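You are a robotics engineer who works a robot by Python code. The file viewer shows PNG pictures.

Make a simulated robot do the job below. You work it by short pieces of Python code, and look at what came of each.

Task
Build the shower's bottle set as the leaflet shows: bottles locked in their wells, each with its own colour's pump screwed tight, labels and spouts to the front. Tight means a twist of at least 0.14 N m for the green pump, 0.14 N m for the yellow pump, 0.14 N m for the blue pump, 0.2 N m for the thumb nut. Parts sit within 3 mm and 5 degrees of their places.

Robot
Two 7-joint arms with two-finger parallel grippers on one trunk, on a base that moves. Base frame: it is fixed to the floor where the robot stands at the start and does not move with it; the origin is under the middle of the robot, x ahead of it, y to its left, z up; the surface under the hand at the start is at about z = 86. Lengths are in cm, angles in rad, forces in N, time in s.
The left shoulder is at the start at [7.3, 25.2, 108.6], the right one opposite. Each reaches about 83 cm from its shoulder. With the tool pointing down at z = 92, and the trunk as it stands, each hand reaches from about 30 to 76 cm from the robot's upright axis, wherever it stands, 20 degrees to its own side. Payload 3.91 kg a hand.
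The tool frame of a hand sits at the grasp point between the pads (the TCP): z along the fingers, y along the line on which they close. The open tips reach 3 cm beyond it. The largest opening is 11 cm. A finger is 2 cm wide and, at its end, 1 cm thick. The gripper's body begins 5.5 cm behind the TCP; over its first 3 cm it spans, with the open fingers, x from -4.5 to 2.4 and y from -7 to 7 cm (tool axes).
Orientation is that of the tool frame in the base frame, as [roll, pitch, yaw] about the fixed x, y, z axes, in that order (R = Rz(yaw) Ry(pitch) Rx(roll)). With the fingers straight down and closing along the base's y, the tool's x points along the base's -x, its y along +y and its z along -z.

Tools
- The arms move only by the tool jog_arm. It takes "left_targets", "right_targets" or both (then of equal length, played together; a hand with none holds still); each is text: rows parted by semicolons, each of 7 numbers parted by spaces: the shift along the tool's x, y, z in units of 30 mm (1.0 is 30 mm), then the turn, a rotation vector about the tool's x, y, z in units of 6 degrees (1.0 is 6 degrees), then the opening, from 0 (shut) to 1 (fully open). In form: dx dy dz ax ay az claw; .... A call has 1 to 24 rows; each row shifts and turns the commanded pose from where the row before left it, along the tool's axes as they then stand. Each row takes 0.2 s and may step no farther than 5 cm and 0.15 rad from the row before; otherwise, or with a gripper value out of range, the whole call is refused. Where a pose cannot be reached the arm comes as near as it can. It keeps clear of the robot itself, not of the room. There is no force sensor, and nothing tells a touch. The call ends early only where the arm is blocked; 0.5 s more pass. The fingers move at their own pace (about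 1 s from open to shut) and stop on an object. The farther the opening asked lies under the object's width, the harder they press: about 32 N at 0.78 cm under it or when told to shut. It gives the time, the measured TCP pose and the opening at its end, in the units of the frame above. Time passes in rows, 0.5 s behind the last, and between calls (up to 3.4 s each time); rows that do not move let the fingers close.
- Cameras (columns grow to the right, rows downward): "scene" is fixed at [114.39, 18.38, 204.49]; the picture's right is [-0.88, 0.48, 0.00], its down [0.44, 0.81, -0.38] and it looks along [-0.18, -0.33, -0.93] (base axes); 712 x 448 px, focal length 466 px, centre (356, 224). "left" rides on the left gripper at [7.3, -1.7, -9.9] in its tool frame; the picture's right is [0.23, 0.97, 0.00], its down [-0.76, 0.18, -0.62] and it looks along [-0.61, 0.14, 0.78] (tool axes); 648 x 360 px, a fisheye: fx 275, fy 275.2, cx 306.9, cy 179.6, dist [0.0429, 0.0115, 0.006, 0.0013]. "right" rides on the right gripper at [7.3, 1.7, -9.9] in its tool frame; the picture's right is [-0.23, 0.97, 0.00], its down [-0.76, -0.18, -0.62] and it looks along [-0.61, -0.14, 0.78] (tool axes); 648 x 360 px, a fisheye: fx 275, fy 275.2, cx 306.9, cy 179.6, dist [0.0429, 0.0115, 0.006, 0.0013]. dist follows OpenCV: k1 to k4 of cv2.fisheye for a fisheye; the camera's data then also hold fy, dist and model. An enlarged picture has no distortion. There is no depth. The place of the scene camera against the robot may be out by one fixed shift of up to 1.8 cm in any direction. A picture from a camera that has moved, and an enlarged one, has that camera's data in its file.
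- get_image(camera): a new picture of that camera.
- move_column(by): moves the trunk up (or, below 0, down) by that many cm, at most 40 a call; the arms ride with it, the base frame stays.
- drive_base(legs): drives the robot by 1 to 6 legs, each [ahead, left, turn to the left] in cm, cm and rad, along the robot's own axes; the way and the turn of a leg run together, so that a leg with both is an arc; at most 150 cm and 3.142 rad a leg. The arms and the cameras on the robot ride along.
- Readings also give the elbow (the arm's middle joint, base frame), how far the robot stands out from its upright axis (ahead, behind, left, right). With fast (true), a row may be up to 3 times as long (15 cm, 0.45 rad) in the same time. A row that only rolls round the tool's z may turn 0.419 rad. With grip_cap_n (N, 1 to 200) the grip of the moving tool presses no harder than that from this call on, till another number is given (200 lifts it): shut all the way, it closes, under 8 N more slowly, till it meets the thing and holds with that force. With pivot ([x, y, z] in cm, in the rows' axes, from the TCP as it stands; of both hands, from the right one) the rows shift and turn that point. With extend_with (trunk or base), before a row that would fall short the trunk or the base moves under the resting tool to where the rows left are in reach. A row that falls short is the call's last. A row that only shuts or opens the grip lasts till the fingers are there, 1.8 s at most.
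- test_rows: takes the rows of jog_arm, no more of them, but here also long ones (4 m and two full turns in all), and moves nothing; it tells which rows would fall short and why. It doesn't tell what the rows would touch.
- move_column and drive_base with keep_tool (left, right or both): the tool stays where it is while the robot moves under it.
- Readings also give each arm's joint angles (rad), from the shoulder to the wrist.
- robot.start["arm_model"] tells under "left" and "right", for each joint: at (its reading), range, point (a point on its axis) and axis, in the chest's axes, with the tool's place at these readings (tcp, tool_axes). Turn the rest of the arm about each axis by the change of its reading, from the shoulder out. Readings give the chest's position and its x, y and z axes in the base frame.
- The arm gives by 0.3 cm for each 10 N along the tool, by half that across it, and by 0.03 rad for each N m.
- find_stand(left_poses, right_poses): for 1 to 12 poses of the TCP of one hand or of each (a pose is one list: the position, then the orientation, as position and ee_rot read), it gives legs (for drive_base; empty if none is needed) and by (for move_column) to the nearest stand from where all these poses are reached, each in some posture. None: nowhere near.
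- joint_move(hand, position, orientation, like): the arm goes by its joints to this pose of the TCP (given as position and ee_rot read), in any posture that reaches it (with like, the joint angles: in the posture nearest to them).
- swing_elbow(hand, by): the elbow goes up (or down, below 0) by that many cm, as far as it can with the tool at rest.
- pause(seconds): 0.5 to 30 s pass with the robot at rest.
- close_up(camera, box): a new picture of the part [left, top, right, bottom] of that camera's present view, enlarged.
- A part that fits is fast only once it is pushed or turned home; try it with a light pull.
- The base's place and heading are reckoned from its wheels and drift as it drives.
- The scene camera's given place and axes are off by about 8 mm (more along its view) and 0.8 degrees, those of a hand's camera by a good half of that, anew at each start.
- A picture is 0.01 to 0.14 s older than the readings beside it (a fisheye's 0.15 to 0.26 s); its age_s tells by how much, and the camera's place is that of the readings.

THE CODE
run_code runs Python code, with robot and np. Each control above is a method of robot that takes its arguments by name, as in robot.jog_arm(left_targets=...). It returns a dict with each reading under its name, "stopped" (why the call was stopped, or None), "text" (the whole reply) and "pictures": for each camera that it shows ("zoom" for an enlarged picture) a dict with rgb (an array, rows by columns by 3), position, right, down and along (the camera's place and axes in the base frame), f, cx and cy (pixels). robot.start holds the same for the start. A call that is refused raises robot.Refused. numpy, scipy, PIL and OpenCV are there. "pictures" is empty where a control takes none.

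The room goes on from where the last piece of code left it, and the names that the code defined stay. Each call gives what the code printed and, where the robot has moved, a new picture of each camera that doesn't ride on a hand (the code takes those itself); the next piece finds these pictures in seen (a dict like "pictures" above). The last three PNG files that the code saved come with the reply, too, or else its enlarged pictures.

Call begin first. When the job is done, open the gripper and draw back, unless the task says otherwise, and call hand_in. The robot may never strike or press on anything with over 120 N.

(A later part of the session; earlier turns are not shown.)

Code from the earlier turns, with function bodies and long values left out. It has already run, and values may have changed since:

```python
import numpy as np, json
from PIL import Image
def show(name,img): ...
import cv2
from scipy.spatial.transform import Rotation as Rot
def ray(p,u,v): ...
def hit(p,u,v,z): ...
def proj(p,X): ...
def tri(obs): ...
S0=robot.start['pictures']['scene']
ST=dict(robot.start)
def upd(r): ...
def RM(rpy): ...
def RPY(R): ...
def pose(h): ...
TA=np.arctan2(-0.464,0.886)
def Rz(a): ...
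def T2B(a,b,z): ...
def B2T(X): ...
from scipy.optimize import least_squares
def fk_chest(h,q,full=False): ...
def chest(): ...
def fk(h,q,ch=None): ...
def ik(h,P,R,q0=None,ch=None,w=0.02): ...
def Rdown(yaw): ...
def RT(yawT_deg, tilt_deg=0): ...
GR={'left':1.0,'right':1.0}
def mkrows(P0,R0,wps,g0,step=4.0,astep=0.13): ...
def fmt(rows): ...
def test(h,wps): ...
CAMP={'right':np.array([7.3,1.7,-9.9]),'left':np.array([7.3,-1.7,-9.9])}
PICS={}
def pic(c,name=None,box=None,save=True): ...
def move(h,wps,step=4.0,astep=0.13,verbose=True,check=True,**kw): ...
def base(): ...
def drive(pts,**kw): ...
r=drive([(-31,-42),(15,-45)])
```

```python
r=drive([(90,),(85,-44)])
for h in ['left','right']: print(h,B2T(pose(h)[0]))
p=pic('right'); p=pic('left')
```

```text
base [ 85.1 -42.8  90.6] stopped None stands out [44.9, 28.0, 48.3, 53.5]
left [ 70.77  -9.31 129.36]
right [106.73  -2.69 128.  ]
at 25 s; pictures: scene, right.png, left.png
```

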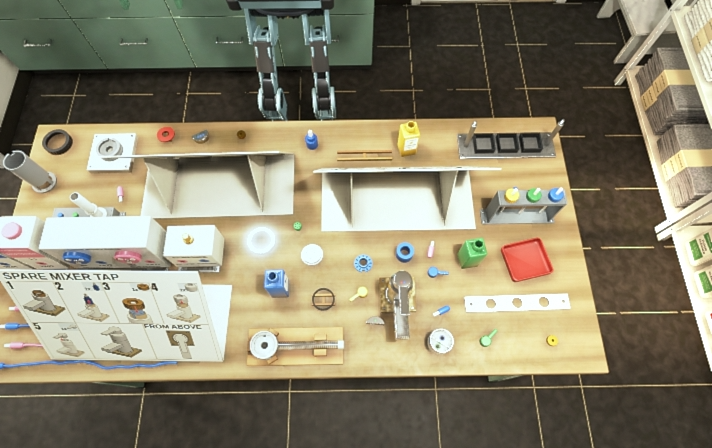

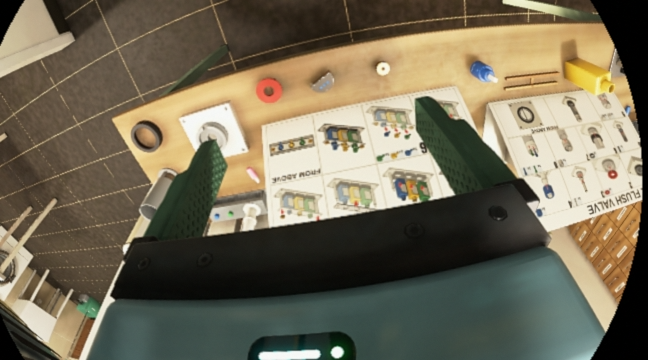

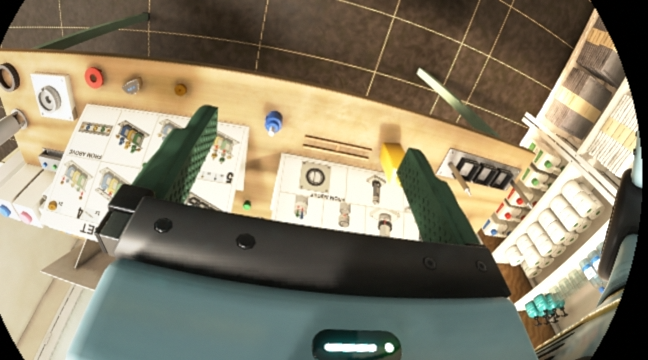

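```python
r=move('right',[(T2B(100,4,122),RT(90,30))])
p=pic('right')
def show180(name,p): Image.fromarray(p['rgb'][::-1,::-1]).save(name+'.png')
c=proj(p,T2B(101,24,98)); print(c)
p=pic('right','a',[c[0]-150,max(0,c[1]-100),c[0]+150,c[1]+100],save=False); show180('a',p)
```

```text
right T [ 99.99   4.08 122.01] err [0.03 0.08 0.01] rot [-0.22  0.15  0.03] w 11.02 q [2.107, 0.695, -1.478, 2.014, -1.733, 1.606, -1.826]
[309.06  77.55]
at 27 s; pictures: scene, right.png, a.png
```

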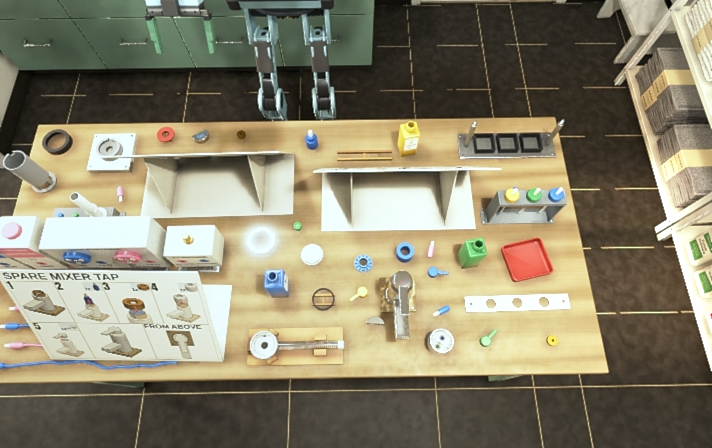

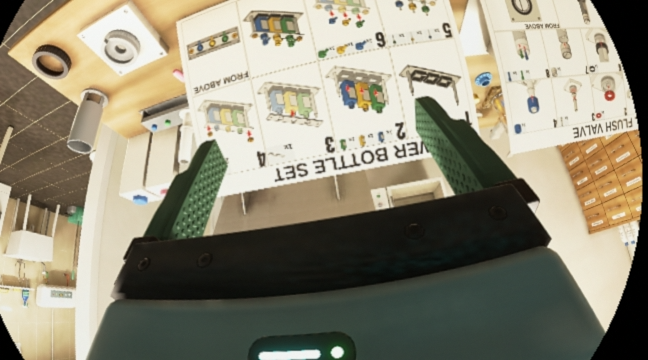

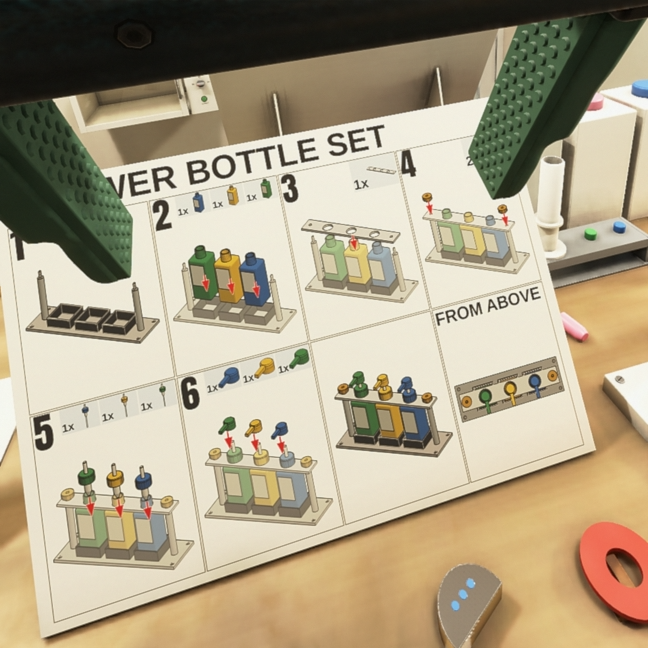

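```python
p=pic('right','a',[320,55,400,145],save=False); show180('a',p)
p=pic('right','b',[185,75,325,175],save=False); show180('b',p)
p=pic('right','c',[180,0,310,95],save=False); show180('c',p)
```

```text
at 27 s; pictures: a.png, b.png, c.png
```

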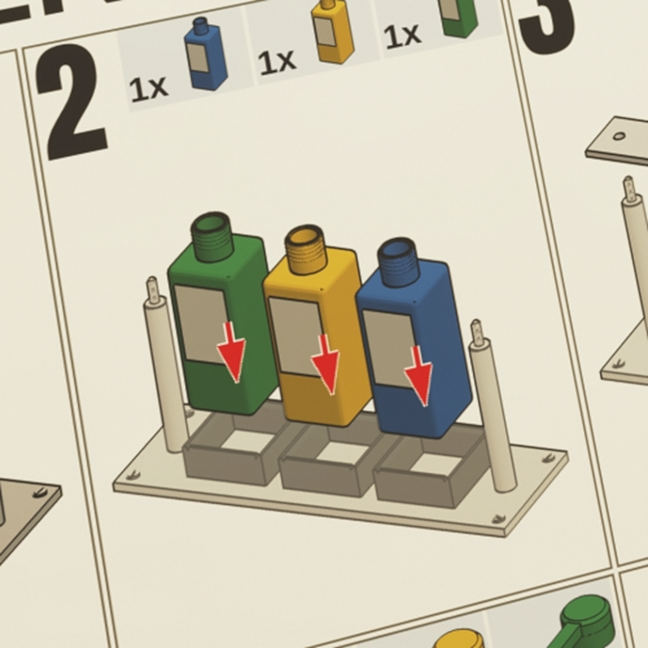

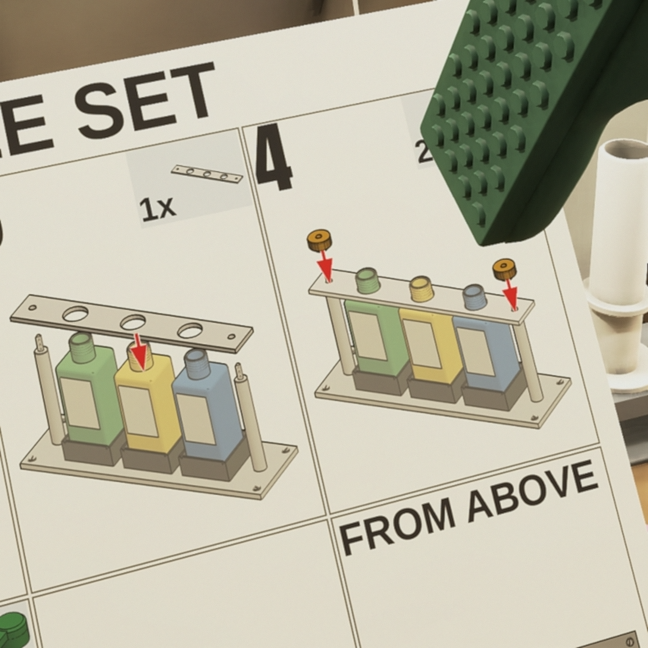

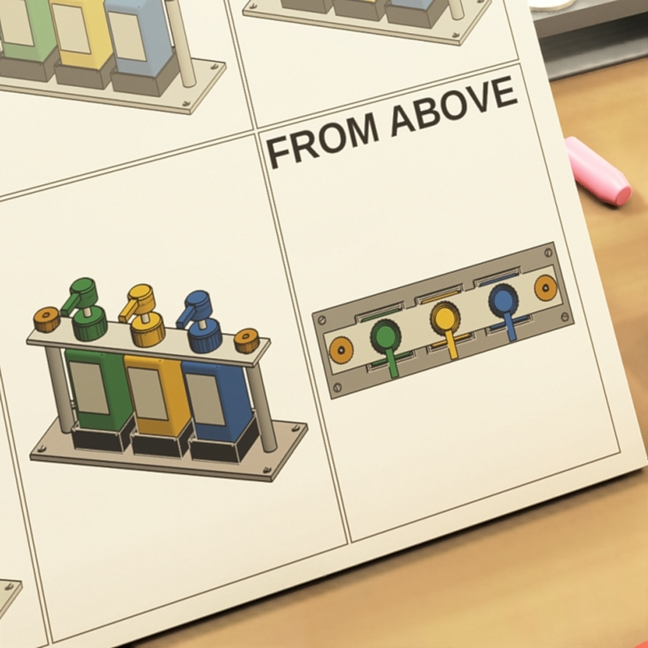

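```python
p=pic('right','a',[183,22,245,66],save=False); show180('a',p)
r=move('right',[(T2B(95,2,116),RT(90,14))])
p=pic('right',save=False)
for n,(a,b,z) in dict(b=(86,16,92),c=(96,16,92)).items():
    c=proj(p,T2B(a,b,z)); print(c)
    q=pic('right',n,[c[0]-48,max(0,c[1]-48),c[0]+48,c[1]+48],save=False); show180(n,q)
```

```text
right T [ 95.03   1.98 115.94] err [ 0.01 -0.03 -0.06] rot [ 0.15 -0.04  0.08] w 11.02 q [2.018, 0.539, -1.52, 1.902, -1.576, 1.616, -1.77]
[381.66  89.95]
[312.4  103.23]
at 28 s; pictures: scene, a.png, b.png, c.png
```

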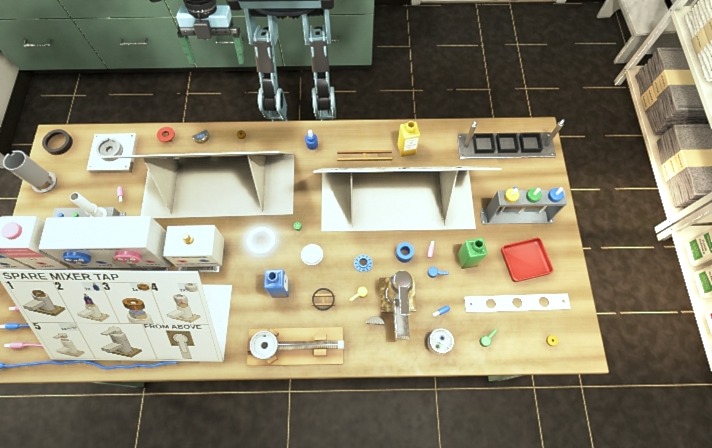

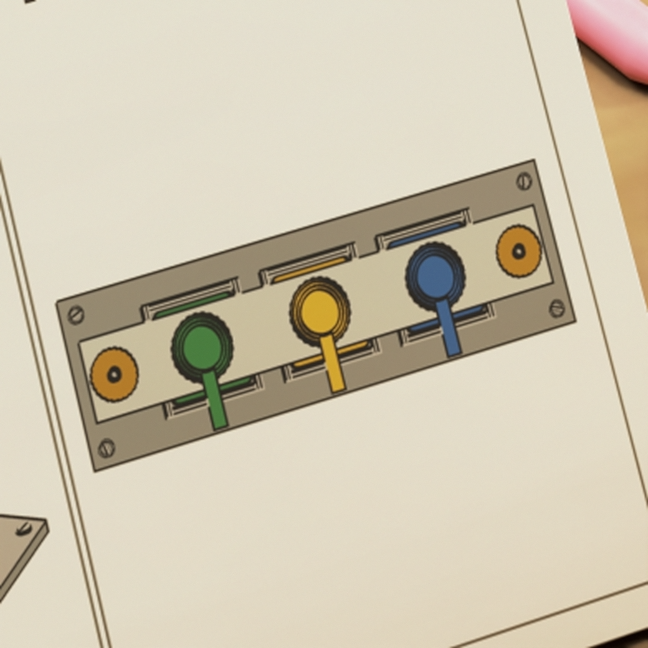

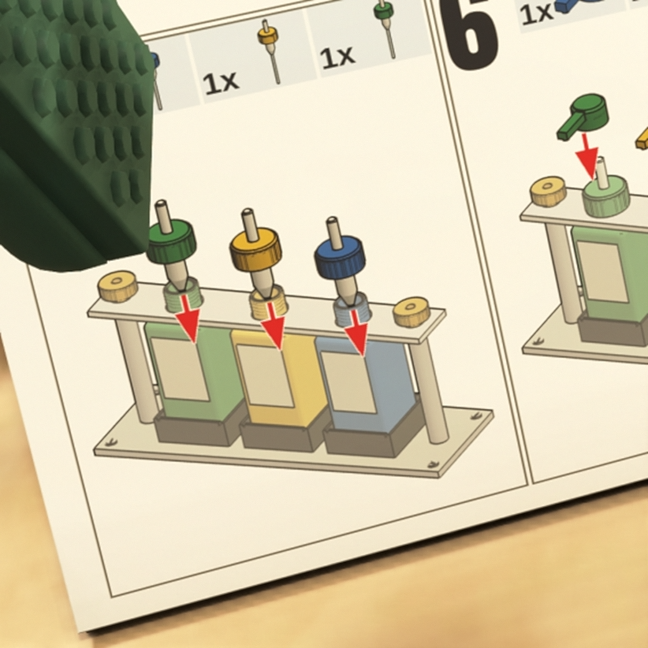

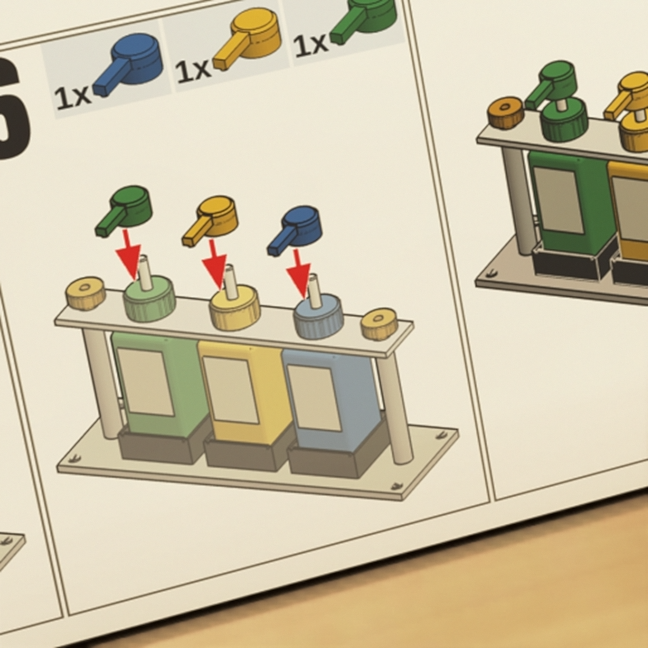

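```python
def viewpose(h,L,yaw,tilt,roll=0,dist=33,off=18):
    R=RT(yaw,tilt)@Rot.from_euler('x',np.radians(roll)).as_matrix()
    d=R@np.array([-np.sin(np.radians(off)),0,np.cos(np.radians(off))])
    cam=L-d*dist
    return cam-R@CAMP[h],R
L=T2B(100,17,96)
cands=[(90,0,0),(90,30,0),(90,15,20),(90,15,-20),(120,10,0),(145,5,0),(145,0,-15),(60,10,0),(30,5,0),(30,0,20),(0,0,10),(-30,-5,10),(-60,-10,5),(-90,-15,0)]
q=np.array(ST['right_joint angles'])
for c in cands:
    P,R=viewpose('right',L,*c,dist=38)
    q,e=ik('right',P,R,q)
    print(c,B2T(P),q,round(e,2))
```

```text
(90, 0, 0) [101.7   12.56 122.24] [ 2.05  0.42 -1.47  1.19 -1.42  1.85 -2.33] 0.0
(90, 30, 0) [101.7    0.03 116.5 ] [ 1.94  0.79 -1.41  2.24 -1.85  1.65 -1.72] 0.0
(90, 15, 20) [ 92.62   6.18 119.23] [ 2.03  0.24 -1.51  1.54 -1.69  1.97 -1.85] 0.0
(90, 15, -20) [110.57   6.48 118.11] [ 1.8   1.   -1.23  1.81 -1.43  1.48 -2.35] 0.0
(120, 10, 0) [105.94  10.11 121.07] [ 1.96  0.67 -1.34  1.53 -1.51  1.75 -2.78] 0.0
(145, 5, 0) [106.47  14.54 121.75] [ 1.95  0.6  -1.33  1.45 -1.57  1.79 -2.98] 6.35
(145, 0, -15) [108.48  21.36 120.91] [ 1.85  0.49 -1.16  1.13 -1.57  1.87 -2.98] 11.82
(60, 10, 0) [ 97.01   8.41 121.07] [ 1.87  0.38 -1.2   1.5  -1.71  1.99 -1.54] 0.0
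(30, 5, 0) [ 95.04  12.17 121.75] [ 1.93  0.23 -1.24  1.15 -1.68  1.99 -1.18] 0.0
(30, 0, 20) [ 92.46  21.17 121.24] [ 2.02 -0.2  -1.35  0.19 -1.78  1.97 -1.72] 5.98
(0, 0, 10) [ 95.56  19.88 122.14] [ 2.03 -0.12 -1.28  0.19 -1.73  1.94 -1.23] 2.42
(-30, -5, 10) [ 99.58  20.57 122.42] [ 2.03 -0.02 -1.21  0.19 -1.69  1.9  -0.78] 1.15
(-60, -10, 5) [100.61  17.13 122.66] [ 2.07 -0.08 -1.14  0.05 -1.81  1.88 -0.35] 4.05
(-90, -15, 0) [ 98.3  14.5 122.5] [ 2.09 -0.19 -1.14  0.05 -1.99  1.88  0.25] 7.27
at 28 s; pictures: none, as the robot has not moved
```

```python
r=move('right',[(T2B(100,-2,120),RT(90,10))])
r=drive([(80,-31)])
cands=[(90,0,0),(90,28,0),(90,15,20),(90,15,-20),(120,10,0),(135,8,0),(60,10,0),(30,5,0),(30,5,15),(0,0,10),(-30,-5,10),(-60,-10,5),(-90,-15,0)]
q=np.array(ST['right_joint angles'])
for c in cands:
    P,R=viewpose('right',L,*c,dist=35)
    q,e=ik('right',P,R,q)
    print(c,B2T(P),q,round(e,2))
```

```text
right T [100.17  -2.06 120.06] err [ 0.12 -0.14  0.06] rot [0.5  0.03 0.  ] w 11.02 q [2.08, 0.695, -1.436, 2.014, -1.408, 1.716, -1.794]
base [ 80.1 -31.   90.6] stopped None stands out [44.1, 28.0, 48.3, 50.8]
(90, 0, 0) [101.7   13.48 119.39] [ 2.03  0.77 -1.45  1.78 -1.34  1.81 -2.08] 0.0
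(90, 28, 0) [101.7    2.92 115.  ] [ 1.49  0.87 -0.87  2.49 -1.8   1.99 -1.73] 1.23
(90, 15, 20) [ 93.6    7.77 116.88] [ 2.03  0.48 -1.5   2.06 -1.55  1.99 -1.56] 0.0
(90, 15, -20) [109.6    8.07 115.76] [ 1.9   1.33 -1.38  2.17 -1.34  1.37 -2.32] 0.0
(120, 10, 0) [105.23  11.33 118.42] [ 2.02  0.99 -1.43  2.   -1.4   1.66 -2.62] 0.0
(135, 8, 0) [105.97  13.44 118.67] [ 2.    0.95 -1.43  1.87 -1.38  1.7  -2.96] 0.0
(60, 10, 0) [ 97.71   9.63 118.42] [ 2.12  0.72 -1.54  2.02 -1.41  1.73 -1.32] 0.0
(30, 5, 0) [ 96.05  12.76 118.99] [ 2.13  0.62 -1.58  1.8  -1.33  1.74 -0.9 ] 0.0
(30, 5, 15) [ 93.02  18.07 118.64] [ 2.08  0.33 -1.64  1.3  -1.27  1.94 -1.09] 0.0
(0, 0, 10) [ 96.48  19.39 119.33] [ 2.09  0.48 -1.62  1.32 -1.2   1.83 -0.68] 0.0
(-30, -5, 10) [ 99.92  19.8  119.54] [ 2.1   0.63 -1.62  1.4  -1.15  1.7  -0.24] 0.0
(-60, -10, 5) [100.6   16.64 119.7 ] [ 2.17  0.8  -1.65  1.74 -1.27  1.52  0.43] 0.0
(-90, -15, 0) [ 98.3   14.34 119.5 ] [ 2.25  0.75 -1.71  1.93 -1.44  1.52  1.18] 0.0
at 30 s; pictures: scene
```

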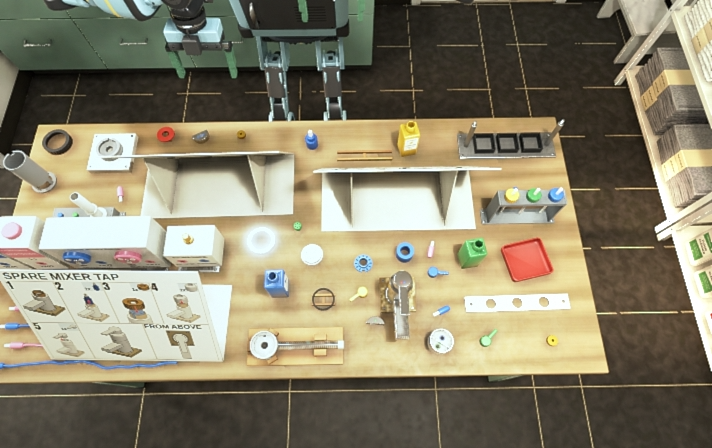

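```python
def settle(t=0.5): return upd(robot.pause(seconds=t))
def zoom_at(h,X,half,name=None,save=False):
    p=pic(h,'_tmp',save=False); c=proj(p,X)
    box=[max(0,c[0]-half),max(0,c[1]-half),min(648,c[0]+half),min(360,c[1]+half)]
    q=pic(h,name or '_z',box,save=save); q['tcp']=pose(h); q['q']=list(ST[h+'_joint angles']); return q
cands[1]=(90,22,0)
CALV={'right':[]}
for c in cands:
    P,R=viewpose('right',L,*c,dist=35)
    move('right',[(P,R)]); settle()
    CALV['right'].append(zoom_at('right',L,90))
ims=[cv2.resize(p['rgb'],(260,260),interpolation=cv2.INTER_AREA) for p in CALV['right']]
ims+= [np.zeros_like(ims[0])]*(15-len(ims))
show('a',np.vstack([np.hstack(ims[i*5:i*5+5]) for i in range(3)]))
```

```text
right T [101.73  13.59 119.18] err [ 0.07  0.08 -0.21] rot [ 0.15  0.16 -0.04] w 11.02 q [2.023, 0.78, -1.443, 1.792, -1.34, 1.81, -2.08]
right T [101.83   4.97 116.36] err [ 0.11 -0.07 -0.01] rot [ 0.17  0.19 -0.12] w 11.02 q [2.044, 1.004, -1.438, 2.409, -1.609, 1.635, -1.731]
right T [ 93.44   7.79 116.92] err [-0.13  0.09  0.04] rot [-0.31 -0.12  0.  ] w 11.02 q [2.204, 0.471, -1.703, 2.053, -1.468, 1.806, -1.571]
right T [109.73   8.34 115.78] err [0.25 0.18 0.02] rot [ 0.48 -0.22  0.08] w 11.02 q [2.065, 1.344, -1.573, 2.169, -1.33, 1.319, -2.34]
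right T [105.11  11.15 118.38] err [-0.19 -0.11 -0.04] rot [-0.05  0.54 -0.1 ] w 11.02 q [2.203, 1.0, -1.632, 2.012, -1.333, 1.571, -2.632]
right T [106.09  13.44 118.62] err [ 0.11 -0.05 -0.05] rot [ 0.1  -0.06  0.32] w 11.02 q [2.164, 0.965, -1.606, 1.887, -1.316, 1.614, -2.985]
right T [ 97.76   9.53 118.55] err [-0.01 -0.11  0.13] rot [ 0.04 -0.34  0.14] w 11.02 q [2.279, 0.721, -1.716, 2.03, -1.342, 1.618, -1.332]
right T [ 96.14  12.81 118.96] err [ 0.1   0.01 -0.03] rot [ 0.01  0.25 -0.26] w 11.02 q [2.285, 0.614, -1.759, 1.808, -1.234, 1.627, -0.925]
right T [ 92.89  18.25 118.64] err [-0.04  0.22  0.  ] rot [-0.56  0.11  0.03] w 11.02 q [2.208, 0.307, -1.838, 1.299, -1.122, 1.836, -1.136]
right T [ 96.56  19.24 119.37] err [ 0.   -0.16  0.04] rot [ 0.1   0.2  -0.07] w 11.02 q [2.231, 0.464, -1.852, 1.34, -1.047, 1.705, -0.73]
right T [ 99.88  19.79 119.52] err [-0.04  0.01 -0.02] rot [-0.19  0.16 -0.18] w 11.02 q [2.25, 0.618, -1.866, 1.41, -1.007, 1.581, -0.293]
right T [100.54  16.71 119.67] err [-0.02  0.09 -0.03] rot [ 0.38 -0.14 -0.2 ] w 11.02 q [2.403, 0.764, -1.962, 1.754, -1.131, 1.353, 0.377]
right T [ 98.3   14.21 119.46] err [-0.07 -0.12 -0.04] rot [-0.21 -0.05 -0.06] w 11.02 q [2.51, 0.684, -2.056, 1.939, -1.292, 1.292, 1.134]
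at 56 s; pictures: scene, a.png
```

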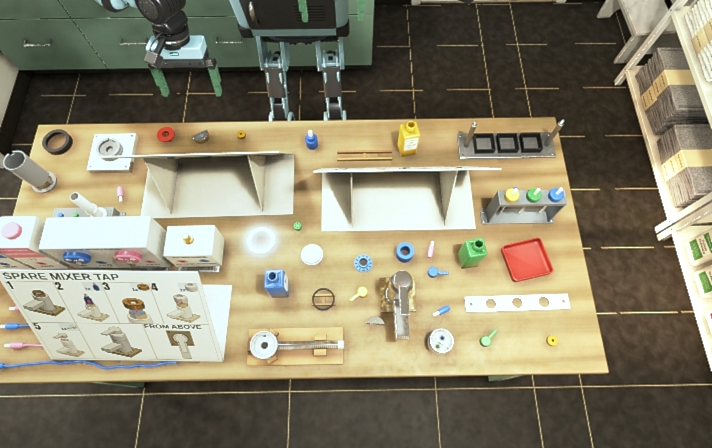

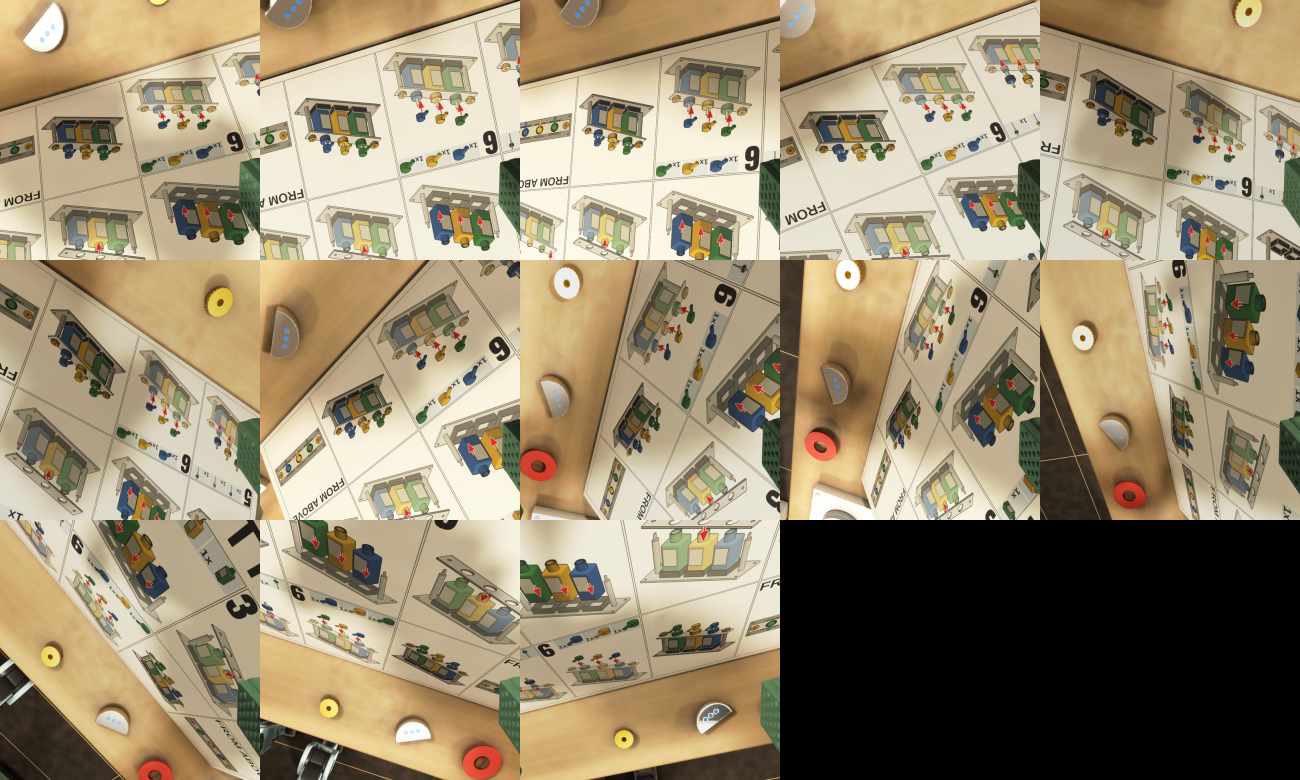

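```python
def gray(p): return cv2.cvtColor(p['rgb'],cv2.COLOR_RGB2GRAY)
def camR(p):
    M=np.array([p['right'],p['down'],p['along']]).T; U,_,Vt=np.linalg.svd(M); return U@Vt
def fitplane(V,pairs):
    sift=cv2.SIFT_create(); X=[]
    for i,j in pairs:
        k1,d1=sift.detectAndCompute(gray(V[i]),None);k2,d2=sift.detectAndCompute(gray(V[j]),None)
        m=[a for a,b in cv2.BFMatcher().knnMatch(d1,d2,k=2) if a.distance<0.7*b.distance]
        p1=np.float32([k1[a.queryIdx].pt for a in m]);p2=np.float32([k2[a.trainIdx].pt for a in m])
        H,inl=cv2.findHomography(p1,p2,cv2.RANSAC,2.0)
        for a,b in zip(p1[inl[:,0]>0],p2[inl[:,0]>0]): X.append(tri([(V[i],*a),(V[j],*b)])[0])
    X=np.array(X); c=X.mean(0); n=np.linalg.svd(X-c)[2][2]; n*=np.sign(n[2])
    ex=np.cross([0,0,1],n); ex/=np.linalg.norm(ex); ey=-np.cross(n,ex)
    print(len(X),B2T(c),Rz(-TA)@n,np.std((X-c)@n))
    return c,ex,ey
SC=25.; WW,HH=1100,760
def rectH(Rc,pc,p,pl):
    c,ex,ey=pl; K=np.array([[p['f'],0,p['cx']],[0,p['f'],p['cy']],[0,0,1]])
    A=np.c_[ex/SC,ey/SC,c-ex*WW/2/SC-ey*HH/2/SC-pc]
    return K@Rc.T@A
def norm_img(g):
    g=np.log(g.astype(np.float32)+10); return cv2.GaussianBlur(g,(0,0),1.0)-cv2.GaussianBlur(g,(0,0),6)
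def rect(p,H):
    g=cv2.warpPerspective(gray(p),H,(WW,HH),flags=cv2.INTER_CUBIC|cv2.WARP_INVERSE_MAP,borderMode=cv2.BORDER_REPLICATE)
    m=cv2.warpPerspective(np.ones(p['rgb'].shape[:2],np.uint8),H,(WW,HH),flags=cv2.INTER_NEAREST|cv2.WARP_INVERSE_MAP)
    return g,m
def tracks(V,Hs,ref,search,half=22,thr=0.75):
    RI=[rect(p,H) for p,H in zip(V,Hs)]; N=[norm_img(g) for g,m in RI]
    mk=cv2.erode(RI[ref][1],np.ones((2*half+5,)*2,np.uint8)); e=half+search+2; mk[:e]=0;mk[-e:]=0;mk[:,:e]=0;mk[:,-e:]=0
    pts=cv2.goodFeaturesToTrack(RI[ref][0],150,0.03,22,mask=mk).reshape(-1,2).astype(int)
    out=[]
    for i in range(len(V)):
        a=[];b=[];ids=[]
        for k,(x,y) in enumerate(pts):
            if RI[i][1][y-half:y+half+1,x-half:x+half+1].min()==0: continue
            t=N[ref][y-half:y+half+1,x-half:x+half+1]; s=N[i][y-half-search:y+half+search+1,x-half-search:x+half+search+1]
            r=cv2.matchTemplate(s,t,cv2.TM_CCOEFF_NORMED); _,mx,_,(u,v)=cv2.minMaxLoc(r)
            if mx<thr or u in(0,2*search) or v in(0,2*search): continue
            du=0.5*(r[v,u-1]-r[v,u+1])/(r[v,u-1]-2*r[v,u]+r[v,u+1]); dv=0.5*(r[v-1,u]-r[v+1,u])/(r[v-1,u]-2*r[v,u]+r[v+1,u])
            a.append((x,y));b.append((x+u+du-search,y+v+dv-search));ids.append(k)
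        a=np.float32(a);b=np.float32(b)
        if len(a)<8: out.append(None); continue
        H,inl=cv2.findHomography(a,b,cv2.RANSAC,1.2); ok=inl[:,0]>0
        uv=cv2.perspectiveTransform(b[ok][None].astype(np.float64),Hs[i])[0]
        out.append((np.array(ids)[ok],uv,Hs[i]@H))
    return pts,out
V=CALV['right']
pl=fitplane(V,[(0,1),(2,3),(1,3),(1,2)])
Hs=[rectH(camR(p),p['position'],p,pl) for p in V]
pts,TR=tracks(V,Hs,1,40,thr=0.5)
print([None if t is None else len(t[0]) for t in TR])
Hs=[H if t is None else t[2] for H,t in zip(Hs,TR)]
pts,TR=tracks(V,Hs,1,6,thr=0.7)
print([None if t is None else len(t[0]) for t in TR])
```

```text
901 [101.18  19.65  97.49] [ 0.04 -0.87  0.5 ] 0.12213860056467139
[140, 150, 135, 129, 124, 118, 116, 119, 126, 17, None, 16, 98]
[142, 150, 133, 128, 124, 124, 117, 115, 125, 31, None, 128, 125]
at 56 s; pictures: none, as the robot has not moved
```

```python
def handeye(V,TR,pts,pl,sp=0.04,sr=0.002):
    use=[i for i,t in enumerate(TR) if t is not None and len(t[0])>40]
    c,ex,ey=pl; n=np.cross(ex,ey)
    xy=(pts-[WW/2,HH/2])/SC
    # params: cam dt(3), drot(3), plane pose(6), in-plane homography-like distortion(5), per-view (6)
    def unpack(x):
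        Rp=Rot.from_rotvec(x[9:12]).as_matrix(); a=x[12:17]
        w=1+a[3]*xy[:,0]+a[4]*xy[:,1]
        X=((1+a[0])*xy[:,0]+a[2]*xy[:,1])/w; Y=(1+a[1])*xy[:,1]/w
        return c+x[6:9]+(np.outer(X,ex)+np.outer(Y,ey))@Rp.T
    def res(x,split=False):
        X=unpack(x); dR=Rot.from_rotvec(x[3:6]).as_matrix(); out=[];pr=[]
        for k,i in enumerate(use):
            p=V[i]; e=x[17+6*k:23+6*k]; R0=camR(p); tcp=p['tcp'][0]
            E=Rot.from_rotvec(e[3:]).as_matrix()
            pc=tcp+e[:3]+E@(p['position']+R0@x[:3]-tcp); Rc=E@R0@dR
            Y=(X[TR[i][0]]-pc)@Rc
            uv=Y[:,:2]/Y[:,2:]*p['f']+[p['cx'],p['cy']]
            out.append((uv-TR[i][1]).ravel()/0.6); pr.append(np.r_[e[:3]/sp,e[3:]/sr])
        if split: return out,pr
        return np.concatenate(out+pr)
    s=least_squares(res,np.zeros(17+6*len(use)),x_scale='jac')
    o,pr=res(s.x,True); cov=np.linalg.inv(s.jac.T@s.jac)
    print('px rms',[round(float(np.std(a)*0.6),2) for a in o])
    print('dt',s.x[:3].round(3),'+-',np.sqrt(np.diag(cov))[:3].round(3),'drot deg',np.degrees(s.x[3:6]).round(3),'+-',np.degrees(np.sqrt(np.diag(cov))[3:6]).round(3))
    E=s.x[17:].reshape(-1,6); print(np.c_[E[:,:3]*10,np.degrees(E[:,3:])])
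    return s.x
xr=handeye(V,TR,pts,pl)
```

```text
px rms [0.07, 0.05, 0.05, 0.05, 0.05, 0.06, 0.07, 0.08, 0.08, 0.09, 0.06]
dt [-0.48  0.67 -0.69] +- [0.21 0.94 2.38] drot deg [-0.16  0.   -0.14] +- [0.04 0.09 0.11]
[[ 0.48  0.3   1.32  0.02  0.04 -0.05]
 [-0.26  0.6   0.13  0.   -0.01  0.05]
 [-0.21 -0.18 -0.46 -0.11  0.09 -0.02]
 [-0.15  0.87 -0.58  0.12  0.09 -0.03]
 [ 0.29 -0.03 -0.97  0.05  0.01 -0.06]
 [-0.27  0.05  0.74  0.04 -0.1   0.04]
 [ 0.14 -1.29  0.24 -0.09  0.   -0.07]
 [-1.22 -0.66 -0.5  -0.08  0.07 -0.02]
 [ 0.74  0.52 -0.33 -0.01 -0.05  0.  ]
 [ 0.31  0.19  0.43 -0.03 -0.12  0.03]
 [ 0.15 -0.34 -0.02 -0.02  0.03  0.07]]
at 56 s; pictures: none, as the robot has not moved
```

```python
extra=[((96,12,118),(0,0)),((88,6,116),(60,10)),((112,4,116),(100,15)),((100,-2,104),(90,25)),((106,-3,101),(110,35)),((92,-2,103),(65,30)),((100,0,112),(90,5)),((102,4,128),(90,18)),((112,6,126),(120,18)),((88,6,126),(60,22))]
for (a,b,z),(yaw,tilt) in extra:
    try:
        move('right',[(T2B(a,b,z),RT(yaw,tilt))],verbose=False); settle()
    except RuntimeError as e: continue
    CALV['right'].append(zoom_at('right',L,90))
V=CALV['right']
Hs=[rectH(camR(p),p['position'],p,pl) for p in V]
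for s,th in [(40,0.5),(20,0.6),(6,0.7)]:
    pts,TR=tracks(V,Hs,1,s,thr=th); Hs=[H if t is None else t[2] for H,t in zip(Hs,TR)]
print([None if t is None else len(t[0]) for t in TR])
xr=handeye(V,TR,pts,pl,sp=0.05,sr=0.0013)
```

```text
NOT MOVED: right hand would fall short: row 2, 3, 4, 5 (row 2: joint 4 at its end (1 is at the shoulder); short by 0.8 cm and 0.017 rad; no clear posture reaches the last pose from here; it does with the base -7.1 cm ahead and 7.1 to the left; it does with the tool turned by [-0.489, -0.122, -0.157] rad about the base axes; with extend_with the robot looks for a place from which the rows are in reach)
NOT MOVED: right hand would fall short: row 2, 3, 4, 5 (row 2: joint 4 at its end (1 is at the shoulder); short by 1.8 cm and 0.035 rad; the last pose is in reach with the trunk moved by -35.0 cm; with extend_with the robot looks for a place from which the rows are in reach)
NOT MOVED: right hand would fall short: row 3, 4, 5, 6, 7 (row 3: joint 4 at its end (1 is at the shoulder); short by 3.4 cm and 0.087 rad; another posture of the arm reaches the last pose; with extend_with the robot looks for a place from which the rows are in reach)
[142, 150, 133, 128, 124, 124, 117, 115, 125, 30, None, 128, 125, 107, 122, 112, 84, 147, 144, 142]
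px rms [0.07, 0.02, 0.04, 0.04, 0.05, 0.06, 0.06, 0.07, 0.08, 0.07, 0.06, 0.08, 0.04, 0.05, 0.04, 0.04, 0.04, 0.05]
dt [-0.43  0.39 -0.04] +- [0.03 0.06 0.09] drot deg [-0.18 -0.06 -0.06] +- [0.03 0.06 0.07]
[[ 0.28  0.29  1.26  0.04  0.05 -0.05]
 [-0.59  0.57 -0.02 -0.   -0.03  0.07]
 [-0.74 -0.21 -0.71 -0.09  0.07 -0.01]
 [-0.36  0.88 -0.71  0.1   0.08 -0.02]
 [ 0.16 -0.06 -1.17  0.05  0.02 -0.04]
 [-0.51 -0.03  0.56  0.04 -0.1   0.05]
 [-0.13 -1.42  0.15 -0.04 -0.   -0.05]
 [-1.42 -0.62 -0.53 -0.05  0.05 -0.03]
 [ 0.76  0.84 -0.43  0.   -0.02 -0.01]
 [ 0.48 -0.08  0.3   0.01 -0.13  0.01]
 [ 0.11 -0.62 -0.12 -0.    0.    0.06]
 [-0.87  0.82 -0.24 -0.01  0.03  0.01]
 [ 0.23 -0.45  0.42 -0.05 -0.06  0.02]
 [ 0.3   0.    0.07 -0.03 -0.05  0.02]
 [ 0.5  -0.24 -0.04 -0.01 -0.01 -0.03]
 [ 0.36  0.89  0.36  0.06 -0.02  0.01]
 [ 0.36 -0.21  0.44 -0.01  0.03 -0.04]
 [ 1.06 -0.35  0.41  0.02  0.03 -0.05]]
at 74 s; pictures: scene, 154_zoom.png, 159_zoom.png, 164_zoom.png
```

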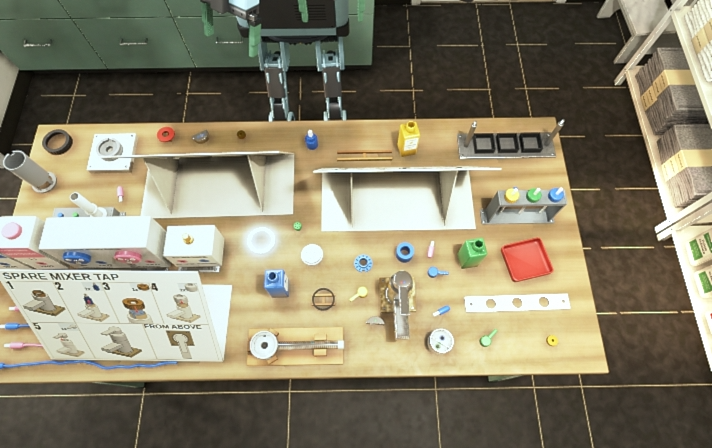

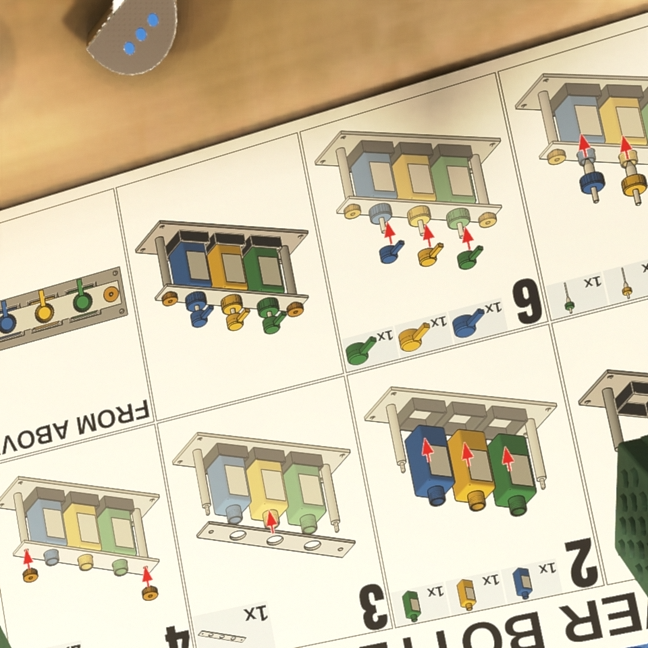

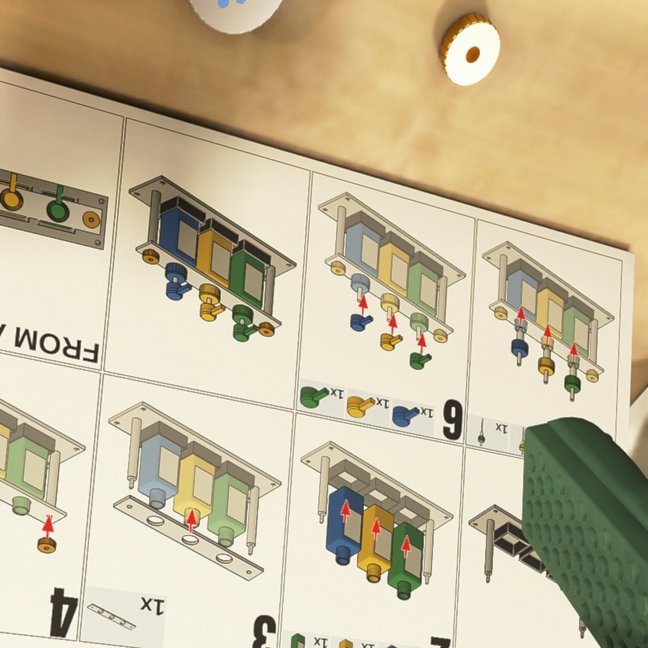

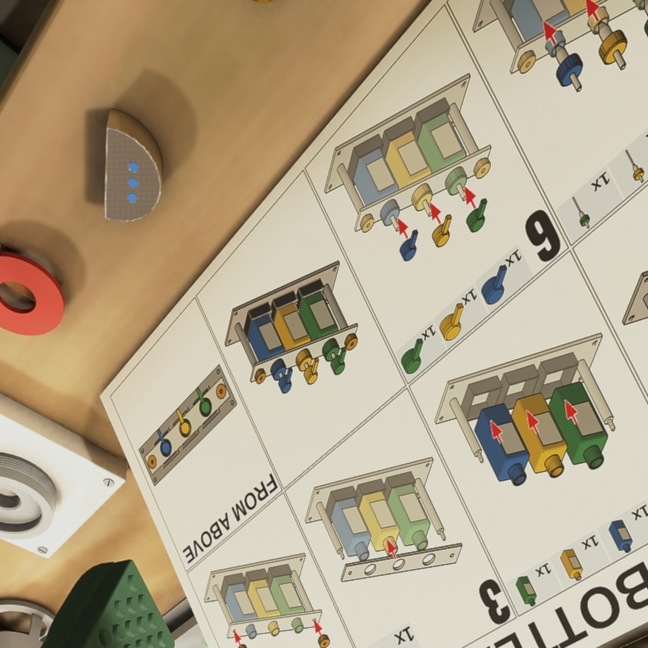

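```python
move('right',[(T2B(104,2,122),RT(90,5))])
L2=T2B(52,22,96)
q=np.array(ST['left_joint angles'])
lc=[viewpose('left',L2,*c,dist=35) for c in [(90,0,0),(90,20,0),(90,15,20),(90,15,-20),(120,10,0),(150,8,0),(60,10,0),(30,5,0),(30,5,15),(0,0,10),(-60,-10,5),(-90,-15,0)]]
lc+=[(T2B(*a),RT(*b)) for a,b in [((48,16,118),(0,0)),((40,10,116),(60,10)),((64,8,116),(100,15)),((52,5,112),(90,5)),((54,8,128),(90,18)),((62,10,126),(120,18)),((40,10,126),(60,22))]]
for P,R in lc:
    q,e=ik('left',P,R,q); print(B2T(P),q,round(e,2))
```

```text
right T [104.1    2.11 122.03] err [0.14 0.05 0.03] rot [ 0.4  -0.19 -0.04] w 11.02 q [2.386, 1.021, -1.625, 2.231, -1.141, 1.7, -1.902]
[ 50.3   18.48 119.39] [ 1.93  0.81 -1.32  1.55  1.66 -1.92  0.76] 0.0
[ 50.3   10.7  116.77] [ 1.86  1.13 -1.27  2.17  1.49 -1.67  1.01] 0.0
[ 42.4   13.07 115.76] [ 1.74  1.32 -1.22  1.87  1.81 -1.46  0.51] 0.0
[ 58.4   12.77 116.88] [ 2.    0.68 -1.48  1.99  1.45 -1.97  1.28] 0.0
[ 54.29  14.63 118.42] [ 1.97  0.84 -1.37  1.87  1.6  -1.84  1.53] 0.0
[ 56.98  17.16 118.67] [ 1.98  0.69 -1.41  1.69  1.62 -1.89  2.03] 0.0
[ 46.77  16.33 118.42] [ 1.9   1.03 -1.3   1.75  1.65 -1.74  0.21] 0.0
[ 46.35  20.7  118.99] [ 1.92  0.87 -1.32  1.45  1.65 -1.84 -0.44] 0.0
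[ 43.45  25.95 117.76] [ 1.93  0.61 -1.37  0.77  1.69 -1.99 -0.82] 0.0
[ 48.48  27.74 118.74] [ 1.99  0.45 -1.47  0.74  1.61 -1.99 -1.27] 0.0
[ 55.51  23.38 119.41] [ 2.01  0.6  -1.46  1.42  1.52 -1.87 -1.82] 0.0
[ 53.7   19.34 119.5 ] [ 1.97  0.84 -1.38  1.75  1.54 -1.71 -2.25] 0.0
[ 48.  16. 118.] [ 2.    0.93 -1.45  1.67  1.72 -1.84 -0.81] 0.0
[ 40.  10. 116.] [ 1.99  1.32 -1.44  1.94  1.71 -1.67  0.11] 0.0
[ 64.   8. 116.] [ 2.05  0.72 -1.49  2.17  1.6  -1.68  1.61] 0.0
[ 52.   5. 112.] [ 1.97  1.13 -1.51  2.25  1.68 -1.65  1.11] 0.0
[ 54.   8. 128.] [ 2.25  0.98 -1.36  2.05  1.8  -1.82  1.11] 0.0
[ 62.  10. 126.] [ 2.27  0.67 -1.48  1.96  1.75 -1.85  1.8 ] 0.0
[ 40.  10. 126.] [ 2.19  1.33 -1.39  1.88  1.82 -1.68  0.09] 0.0
at 76 s; pictures: scene
```

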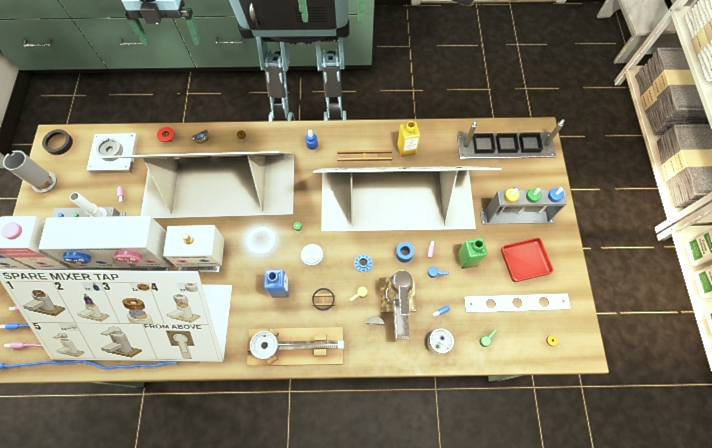

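```python
CALV['left']=[]
for P,R in lc:
    P=P.copy()
    if B2T(P)[1]>19: P[2]=max(P[2],121)
    try:
        move('left',[(P,R)],verbose=False); settle()
    except RuntimeError as e: continue
    CALV['left'].append(zoom_at('left',L2,90))
V=CALV['left']
pl2=fitplane(V,[(0,1),(2,3),(1,3),(1,2)])
Hs=[rectH(camR(p),p['position'],p,pl2) for p in V]
for s,th in [(45,0.5),(20,0.6),(6,0.7)]:
    pts2,TR2=tracks(V,Hs,1,s,thr=th); Hs=[H if t is None else t[2] for H,t in zip(Hs,TR2)]
print([None if t is None else len(t[0]) for t in TR2])
xl=handeye(V,TR2,pts2,pl2,sp=0.05,sr=0.0013)
show('a',V[1]['rgb'])
```

```text
1164 [51.83 24.07 96.99] [ 0.01 -0.87  0.5 ] 0.2933957022498524
[97, 116, 95, 91, 88, 77, 88, 97, 98, 93, 97, 93, 89, 69, 92, 57, 102, 101, 101]
px rms [0.03, 0.04, 0.04, 0.04, 0.05, 0.08, 0.03, 0.06, 0.08, 0.09, 0.08, 0.06, 0.06, 0.07, 0.04, 0.11, 0.03, 0.05, 0.04]
dt [-0.51  0.06 -0.73] +- [0.03 0.05 0.09] drot deg [-0.01  0.29 -0.01] +- [0.03 0.06 0.07]
[[ 0.46 -0.65  0.38 -0.11 -0.05 -0.09]
 [ 0.8  -1.09  0.82  0.03 -0.06 -0.05]
 [ 0.64 -0.04 -0.85 -0.02 -0.02 -0.01]
 [-0.42 -0.99  0.2  -0.07  0.    0.05]
 [-0.55  0.23 -0.44 -0.01  0.04  0.07]
 [-0.64  0.17 -0.02  0.09  0.07 -0.05]
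 [-0.06 -0.07 -0.53 -0.01  0.05  0.  ]
 [ 0.47 -0.23  1.17 -0.01  0.02 -0.09]
 [ 0.09  0.15  0.12 -0.05  0.02 -0.05]
 [-0.28  0.61 -0.5   0.01 -0.04 -0.  ]
 [-0.34 -0.4   0.35  0.01  0.03  0.02]
 [-0.11  0.47 -0.17 -0.   -0.04  0.05]
 [ 0.27  0.12  0.11 -0.03 -0.04  0.05]
 [ 0.45  0.31 -1.02  0.06  0.04  0.07]
 [ 0.2   0.23 -0.74 -0.06 -0.05  0.01]
 [-0.46  0.38  0.63  0.02 -0.04  0.06]
 [-0.07  0.2   0.79  0.09  0.07 -0.07]
 [ 0.12  0.07 -0.11  0.03 -0.01  0.08]
 [-0.56  0.52 -0.18  0.05  0.08  0.01]]
at 118 s; pictures: scene, a.png
```

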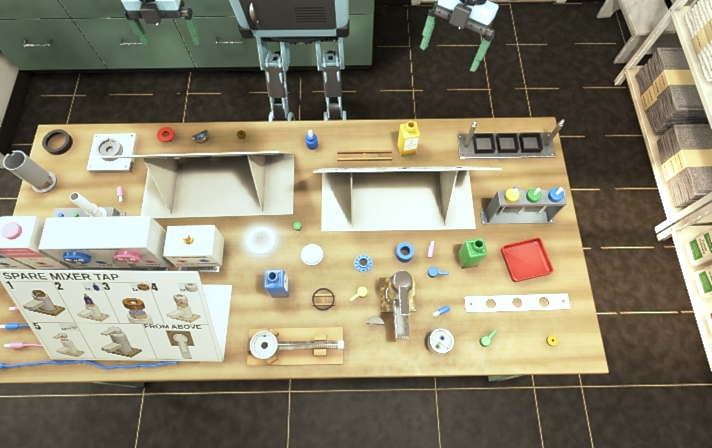

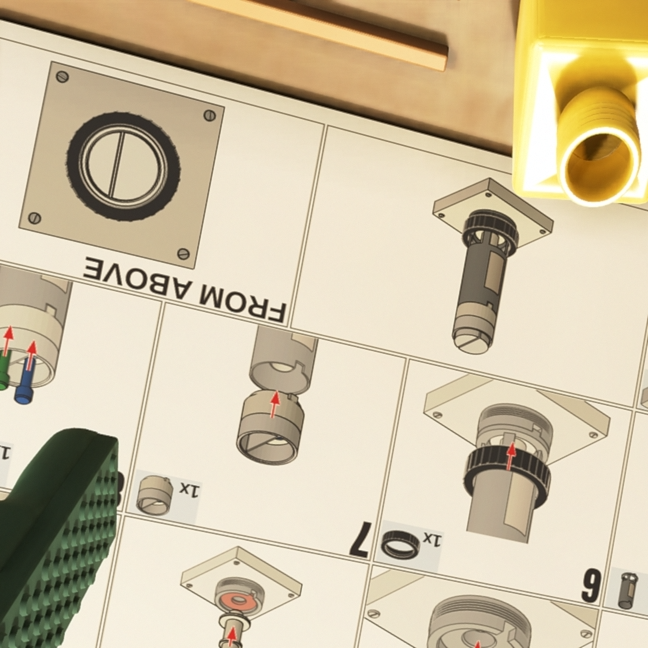

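```python
CAL={'right':xr[:6].copy(),'left':xl[:6].copy()}
MNT={}
for h in ['left','right']:
    Rs=Rot.from_matrix([p['tcp'][1].T@camR(p) for p in CALV[h]]); ts=np.array([p['tcp'][1].T@(p['position']-p['tcp'][0]) for p in CALV[h]])
    MNT[h]=(ts.mean(0),Rs.mean().as_matrix()); print(h,ts.mean(0).round(3),ts.std(0).round(3)); print(MNT[h][1].round(4).tolist())
def setcam(p,pc,Rc):
    q=dict(p); q['position']=pc; q['right'],q['down'],q['along']=Rc[:,0],Rc[:,1],Rc[:,2]; return q
def pic(c,name=None,box=None,save=True):
    r=robot.get_image(camera=c) if box is None else robot.close_up(camera=c,box=[int(round(x)) for x in box])
    p=dict(r['pictures'][c if box is None else 'zoom'])
    if c in CAL:
        R0=camR(p); t0,Rm=MNT[c]; Rt=R0@Rm.T; Pt=p['position']-Rt@t0
        dR=Rot.from_rotvec(CAL[c][3:6]).as_matrix()
        p=setcam(p,p['position']+R0@CAL[c][:3],R0@dR); p['tcp']=(Pt,Rt); p['hand']=c
    name=name or c; PICS[name]=p
    if save: show(name,p['rgb'])
    return p
def intool(p):
    Pt,Rt=p['tcp']; return setcam(p,Rt.T@(p['position']-Pt),Rt.T@camR(p))
def fishcam(h):
    P,R=pose(h); t0,Rm=MNT[h]; dR=Rot.from_rotvec(CAL[h][3:6]).as_matrix()
    p=dict(f=275.,fy=275.2,cx=306.9,cy=179.6,dist=np.array([0.0429,0.0115,0.006,0.0013]),model='fisheye')
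    return setcam(p,P+R@(t0+Rm@CAL[h][:3]),R@Rm@dR)
def zoom_at(h,X,half,name=None,save=None):
    c=proj(fishcam(h),X)
    box=[max(0,c[0]-half),max(0,c[1]-half),min(648,c[0]+half),min(360,c[1]+half)]
    if box[3]-box[1]<20: box[1],box[3]=0,20
    return pic(h,name or '_z',box,save=(name is not None) if save is None else save)
def zoom_tool(h,x,half,name=None,save=None):
    P,R=pose(h); return zoom_at(h,P+R@np.array(x,float),half,name,save)
def grip(h,g,cap=None,wait=0):
    kw={} if cap is None else dict(grip_cap_n=cap)
    r=upd(robot.jog_arm(**{h+'_targets':'; '.join(['0 0 0 0 0 0 %.4f'%g]*(1+wait))},**kw)); GR[h]=g
    print(h,'width',ST[h+'_grip_width']); return r
def draw(p,polys=(),ptsl=(),name='a',col=(255,0,0),img=None):
    im=np.ascontiguousarray(p['rgb'].copy()) if img is None else img
    for P in polys:
        uv=np.array([proj(p,X) for X in P]); cv2.polylines(im,[np.round(uv*16).astype(np.int32)],False,col,1,cv2.LINE_AA,4)
    for X in ptsl:
        u,v=np.round(proj(p,X)).astype(int); cv2.drawMarker(im,(int(u),int(v)),col,cv2.MARKER_CROSS,10,1)
    if name: show(name,im)
    return im
def circ(c,r,n=48,R=np.eye(3)):
    t=np.linspace(0,2*np.pi,n+1); return np.array(c)+np.c_[r*np.cos(t),r*np.sin(t),0*t]@R.T
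move('left',[(T2B(56,4,120),RT(90,0))])
for h,n in [('right','a'),('left','b')]:
    grip(h,0.18); settle(); w=ST[h+'_grip_width']/2
    p=intool(zoom_tool(h,[0,0,1.5],55))
    draw(p,[[(1,s*w,-2),(1,s*w,3),(-1,s*w,3),(-1,s*w,-2)] for s in(1,-1)],[(0,0,0),(0,0,3)],n)
```

```text
left [ 7.35 -1.76 -9.89] [0.07 0.09 0.11]
[[0.2272, -0.7615, -0.6071], [0.9738, 0.1777, 0.1416], [0.0001, -0.6234, 0.7819]]
right [ 7.3   1.74 -9.91] [0.11 0.11 0.08]
[[-0.2272, -0.7616, -0.6069], [0.9738, -0.1777, -0.1416], [0.0, -0.6232, 0.7821]]
left T [ 56.17   3.79 120.02] err [ 0.06 -0.26  0.02] rot [0.3  0.46 0.3 ] w 11.01 q [2.316, 0.958, -1.667, 2.136, 1.993, -1.696, 1.183]
right width 1.98
left width 1.97
at 123 s; pictures: scene, a.png, b.png
```

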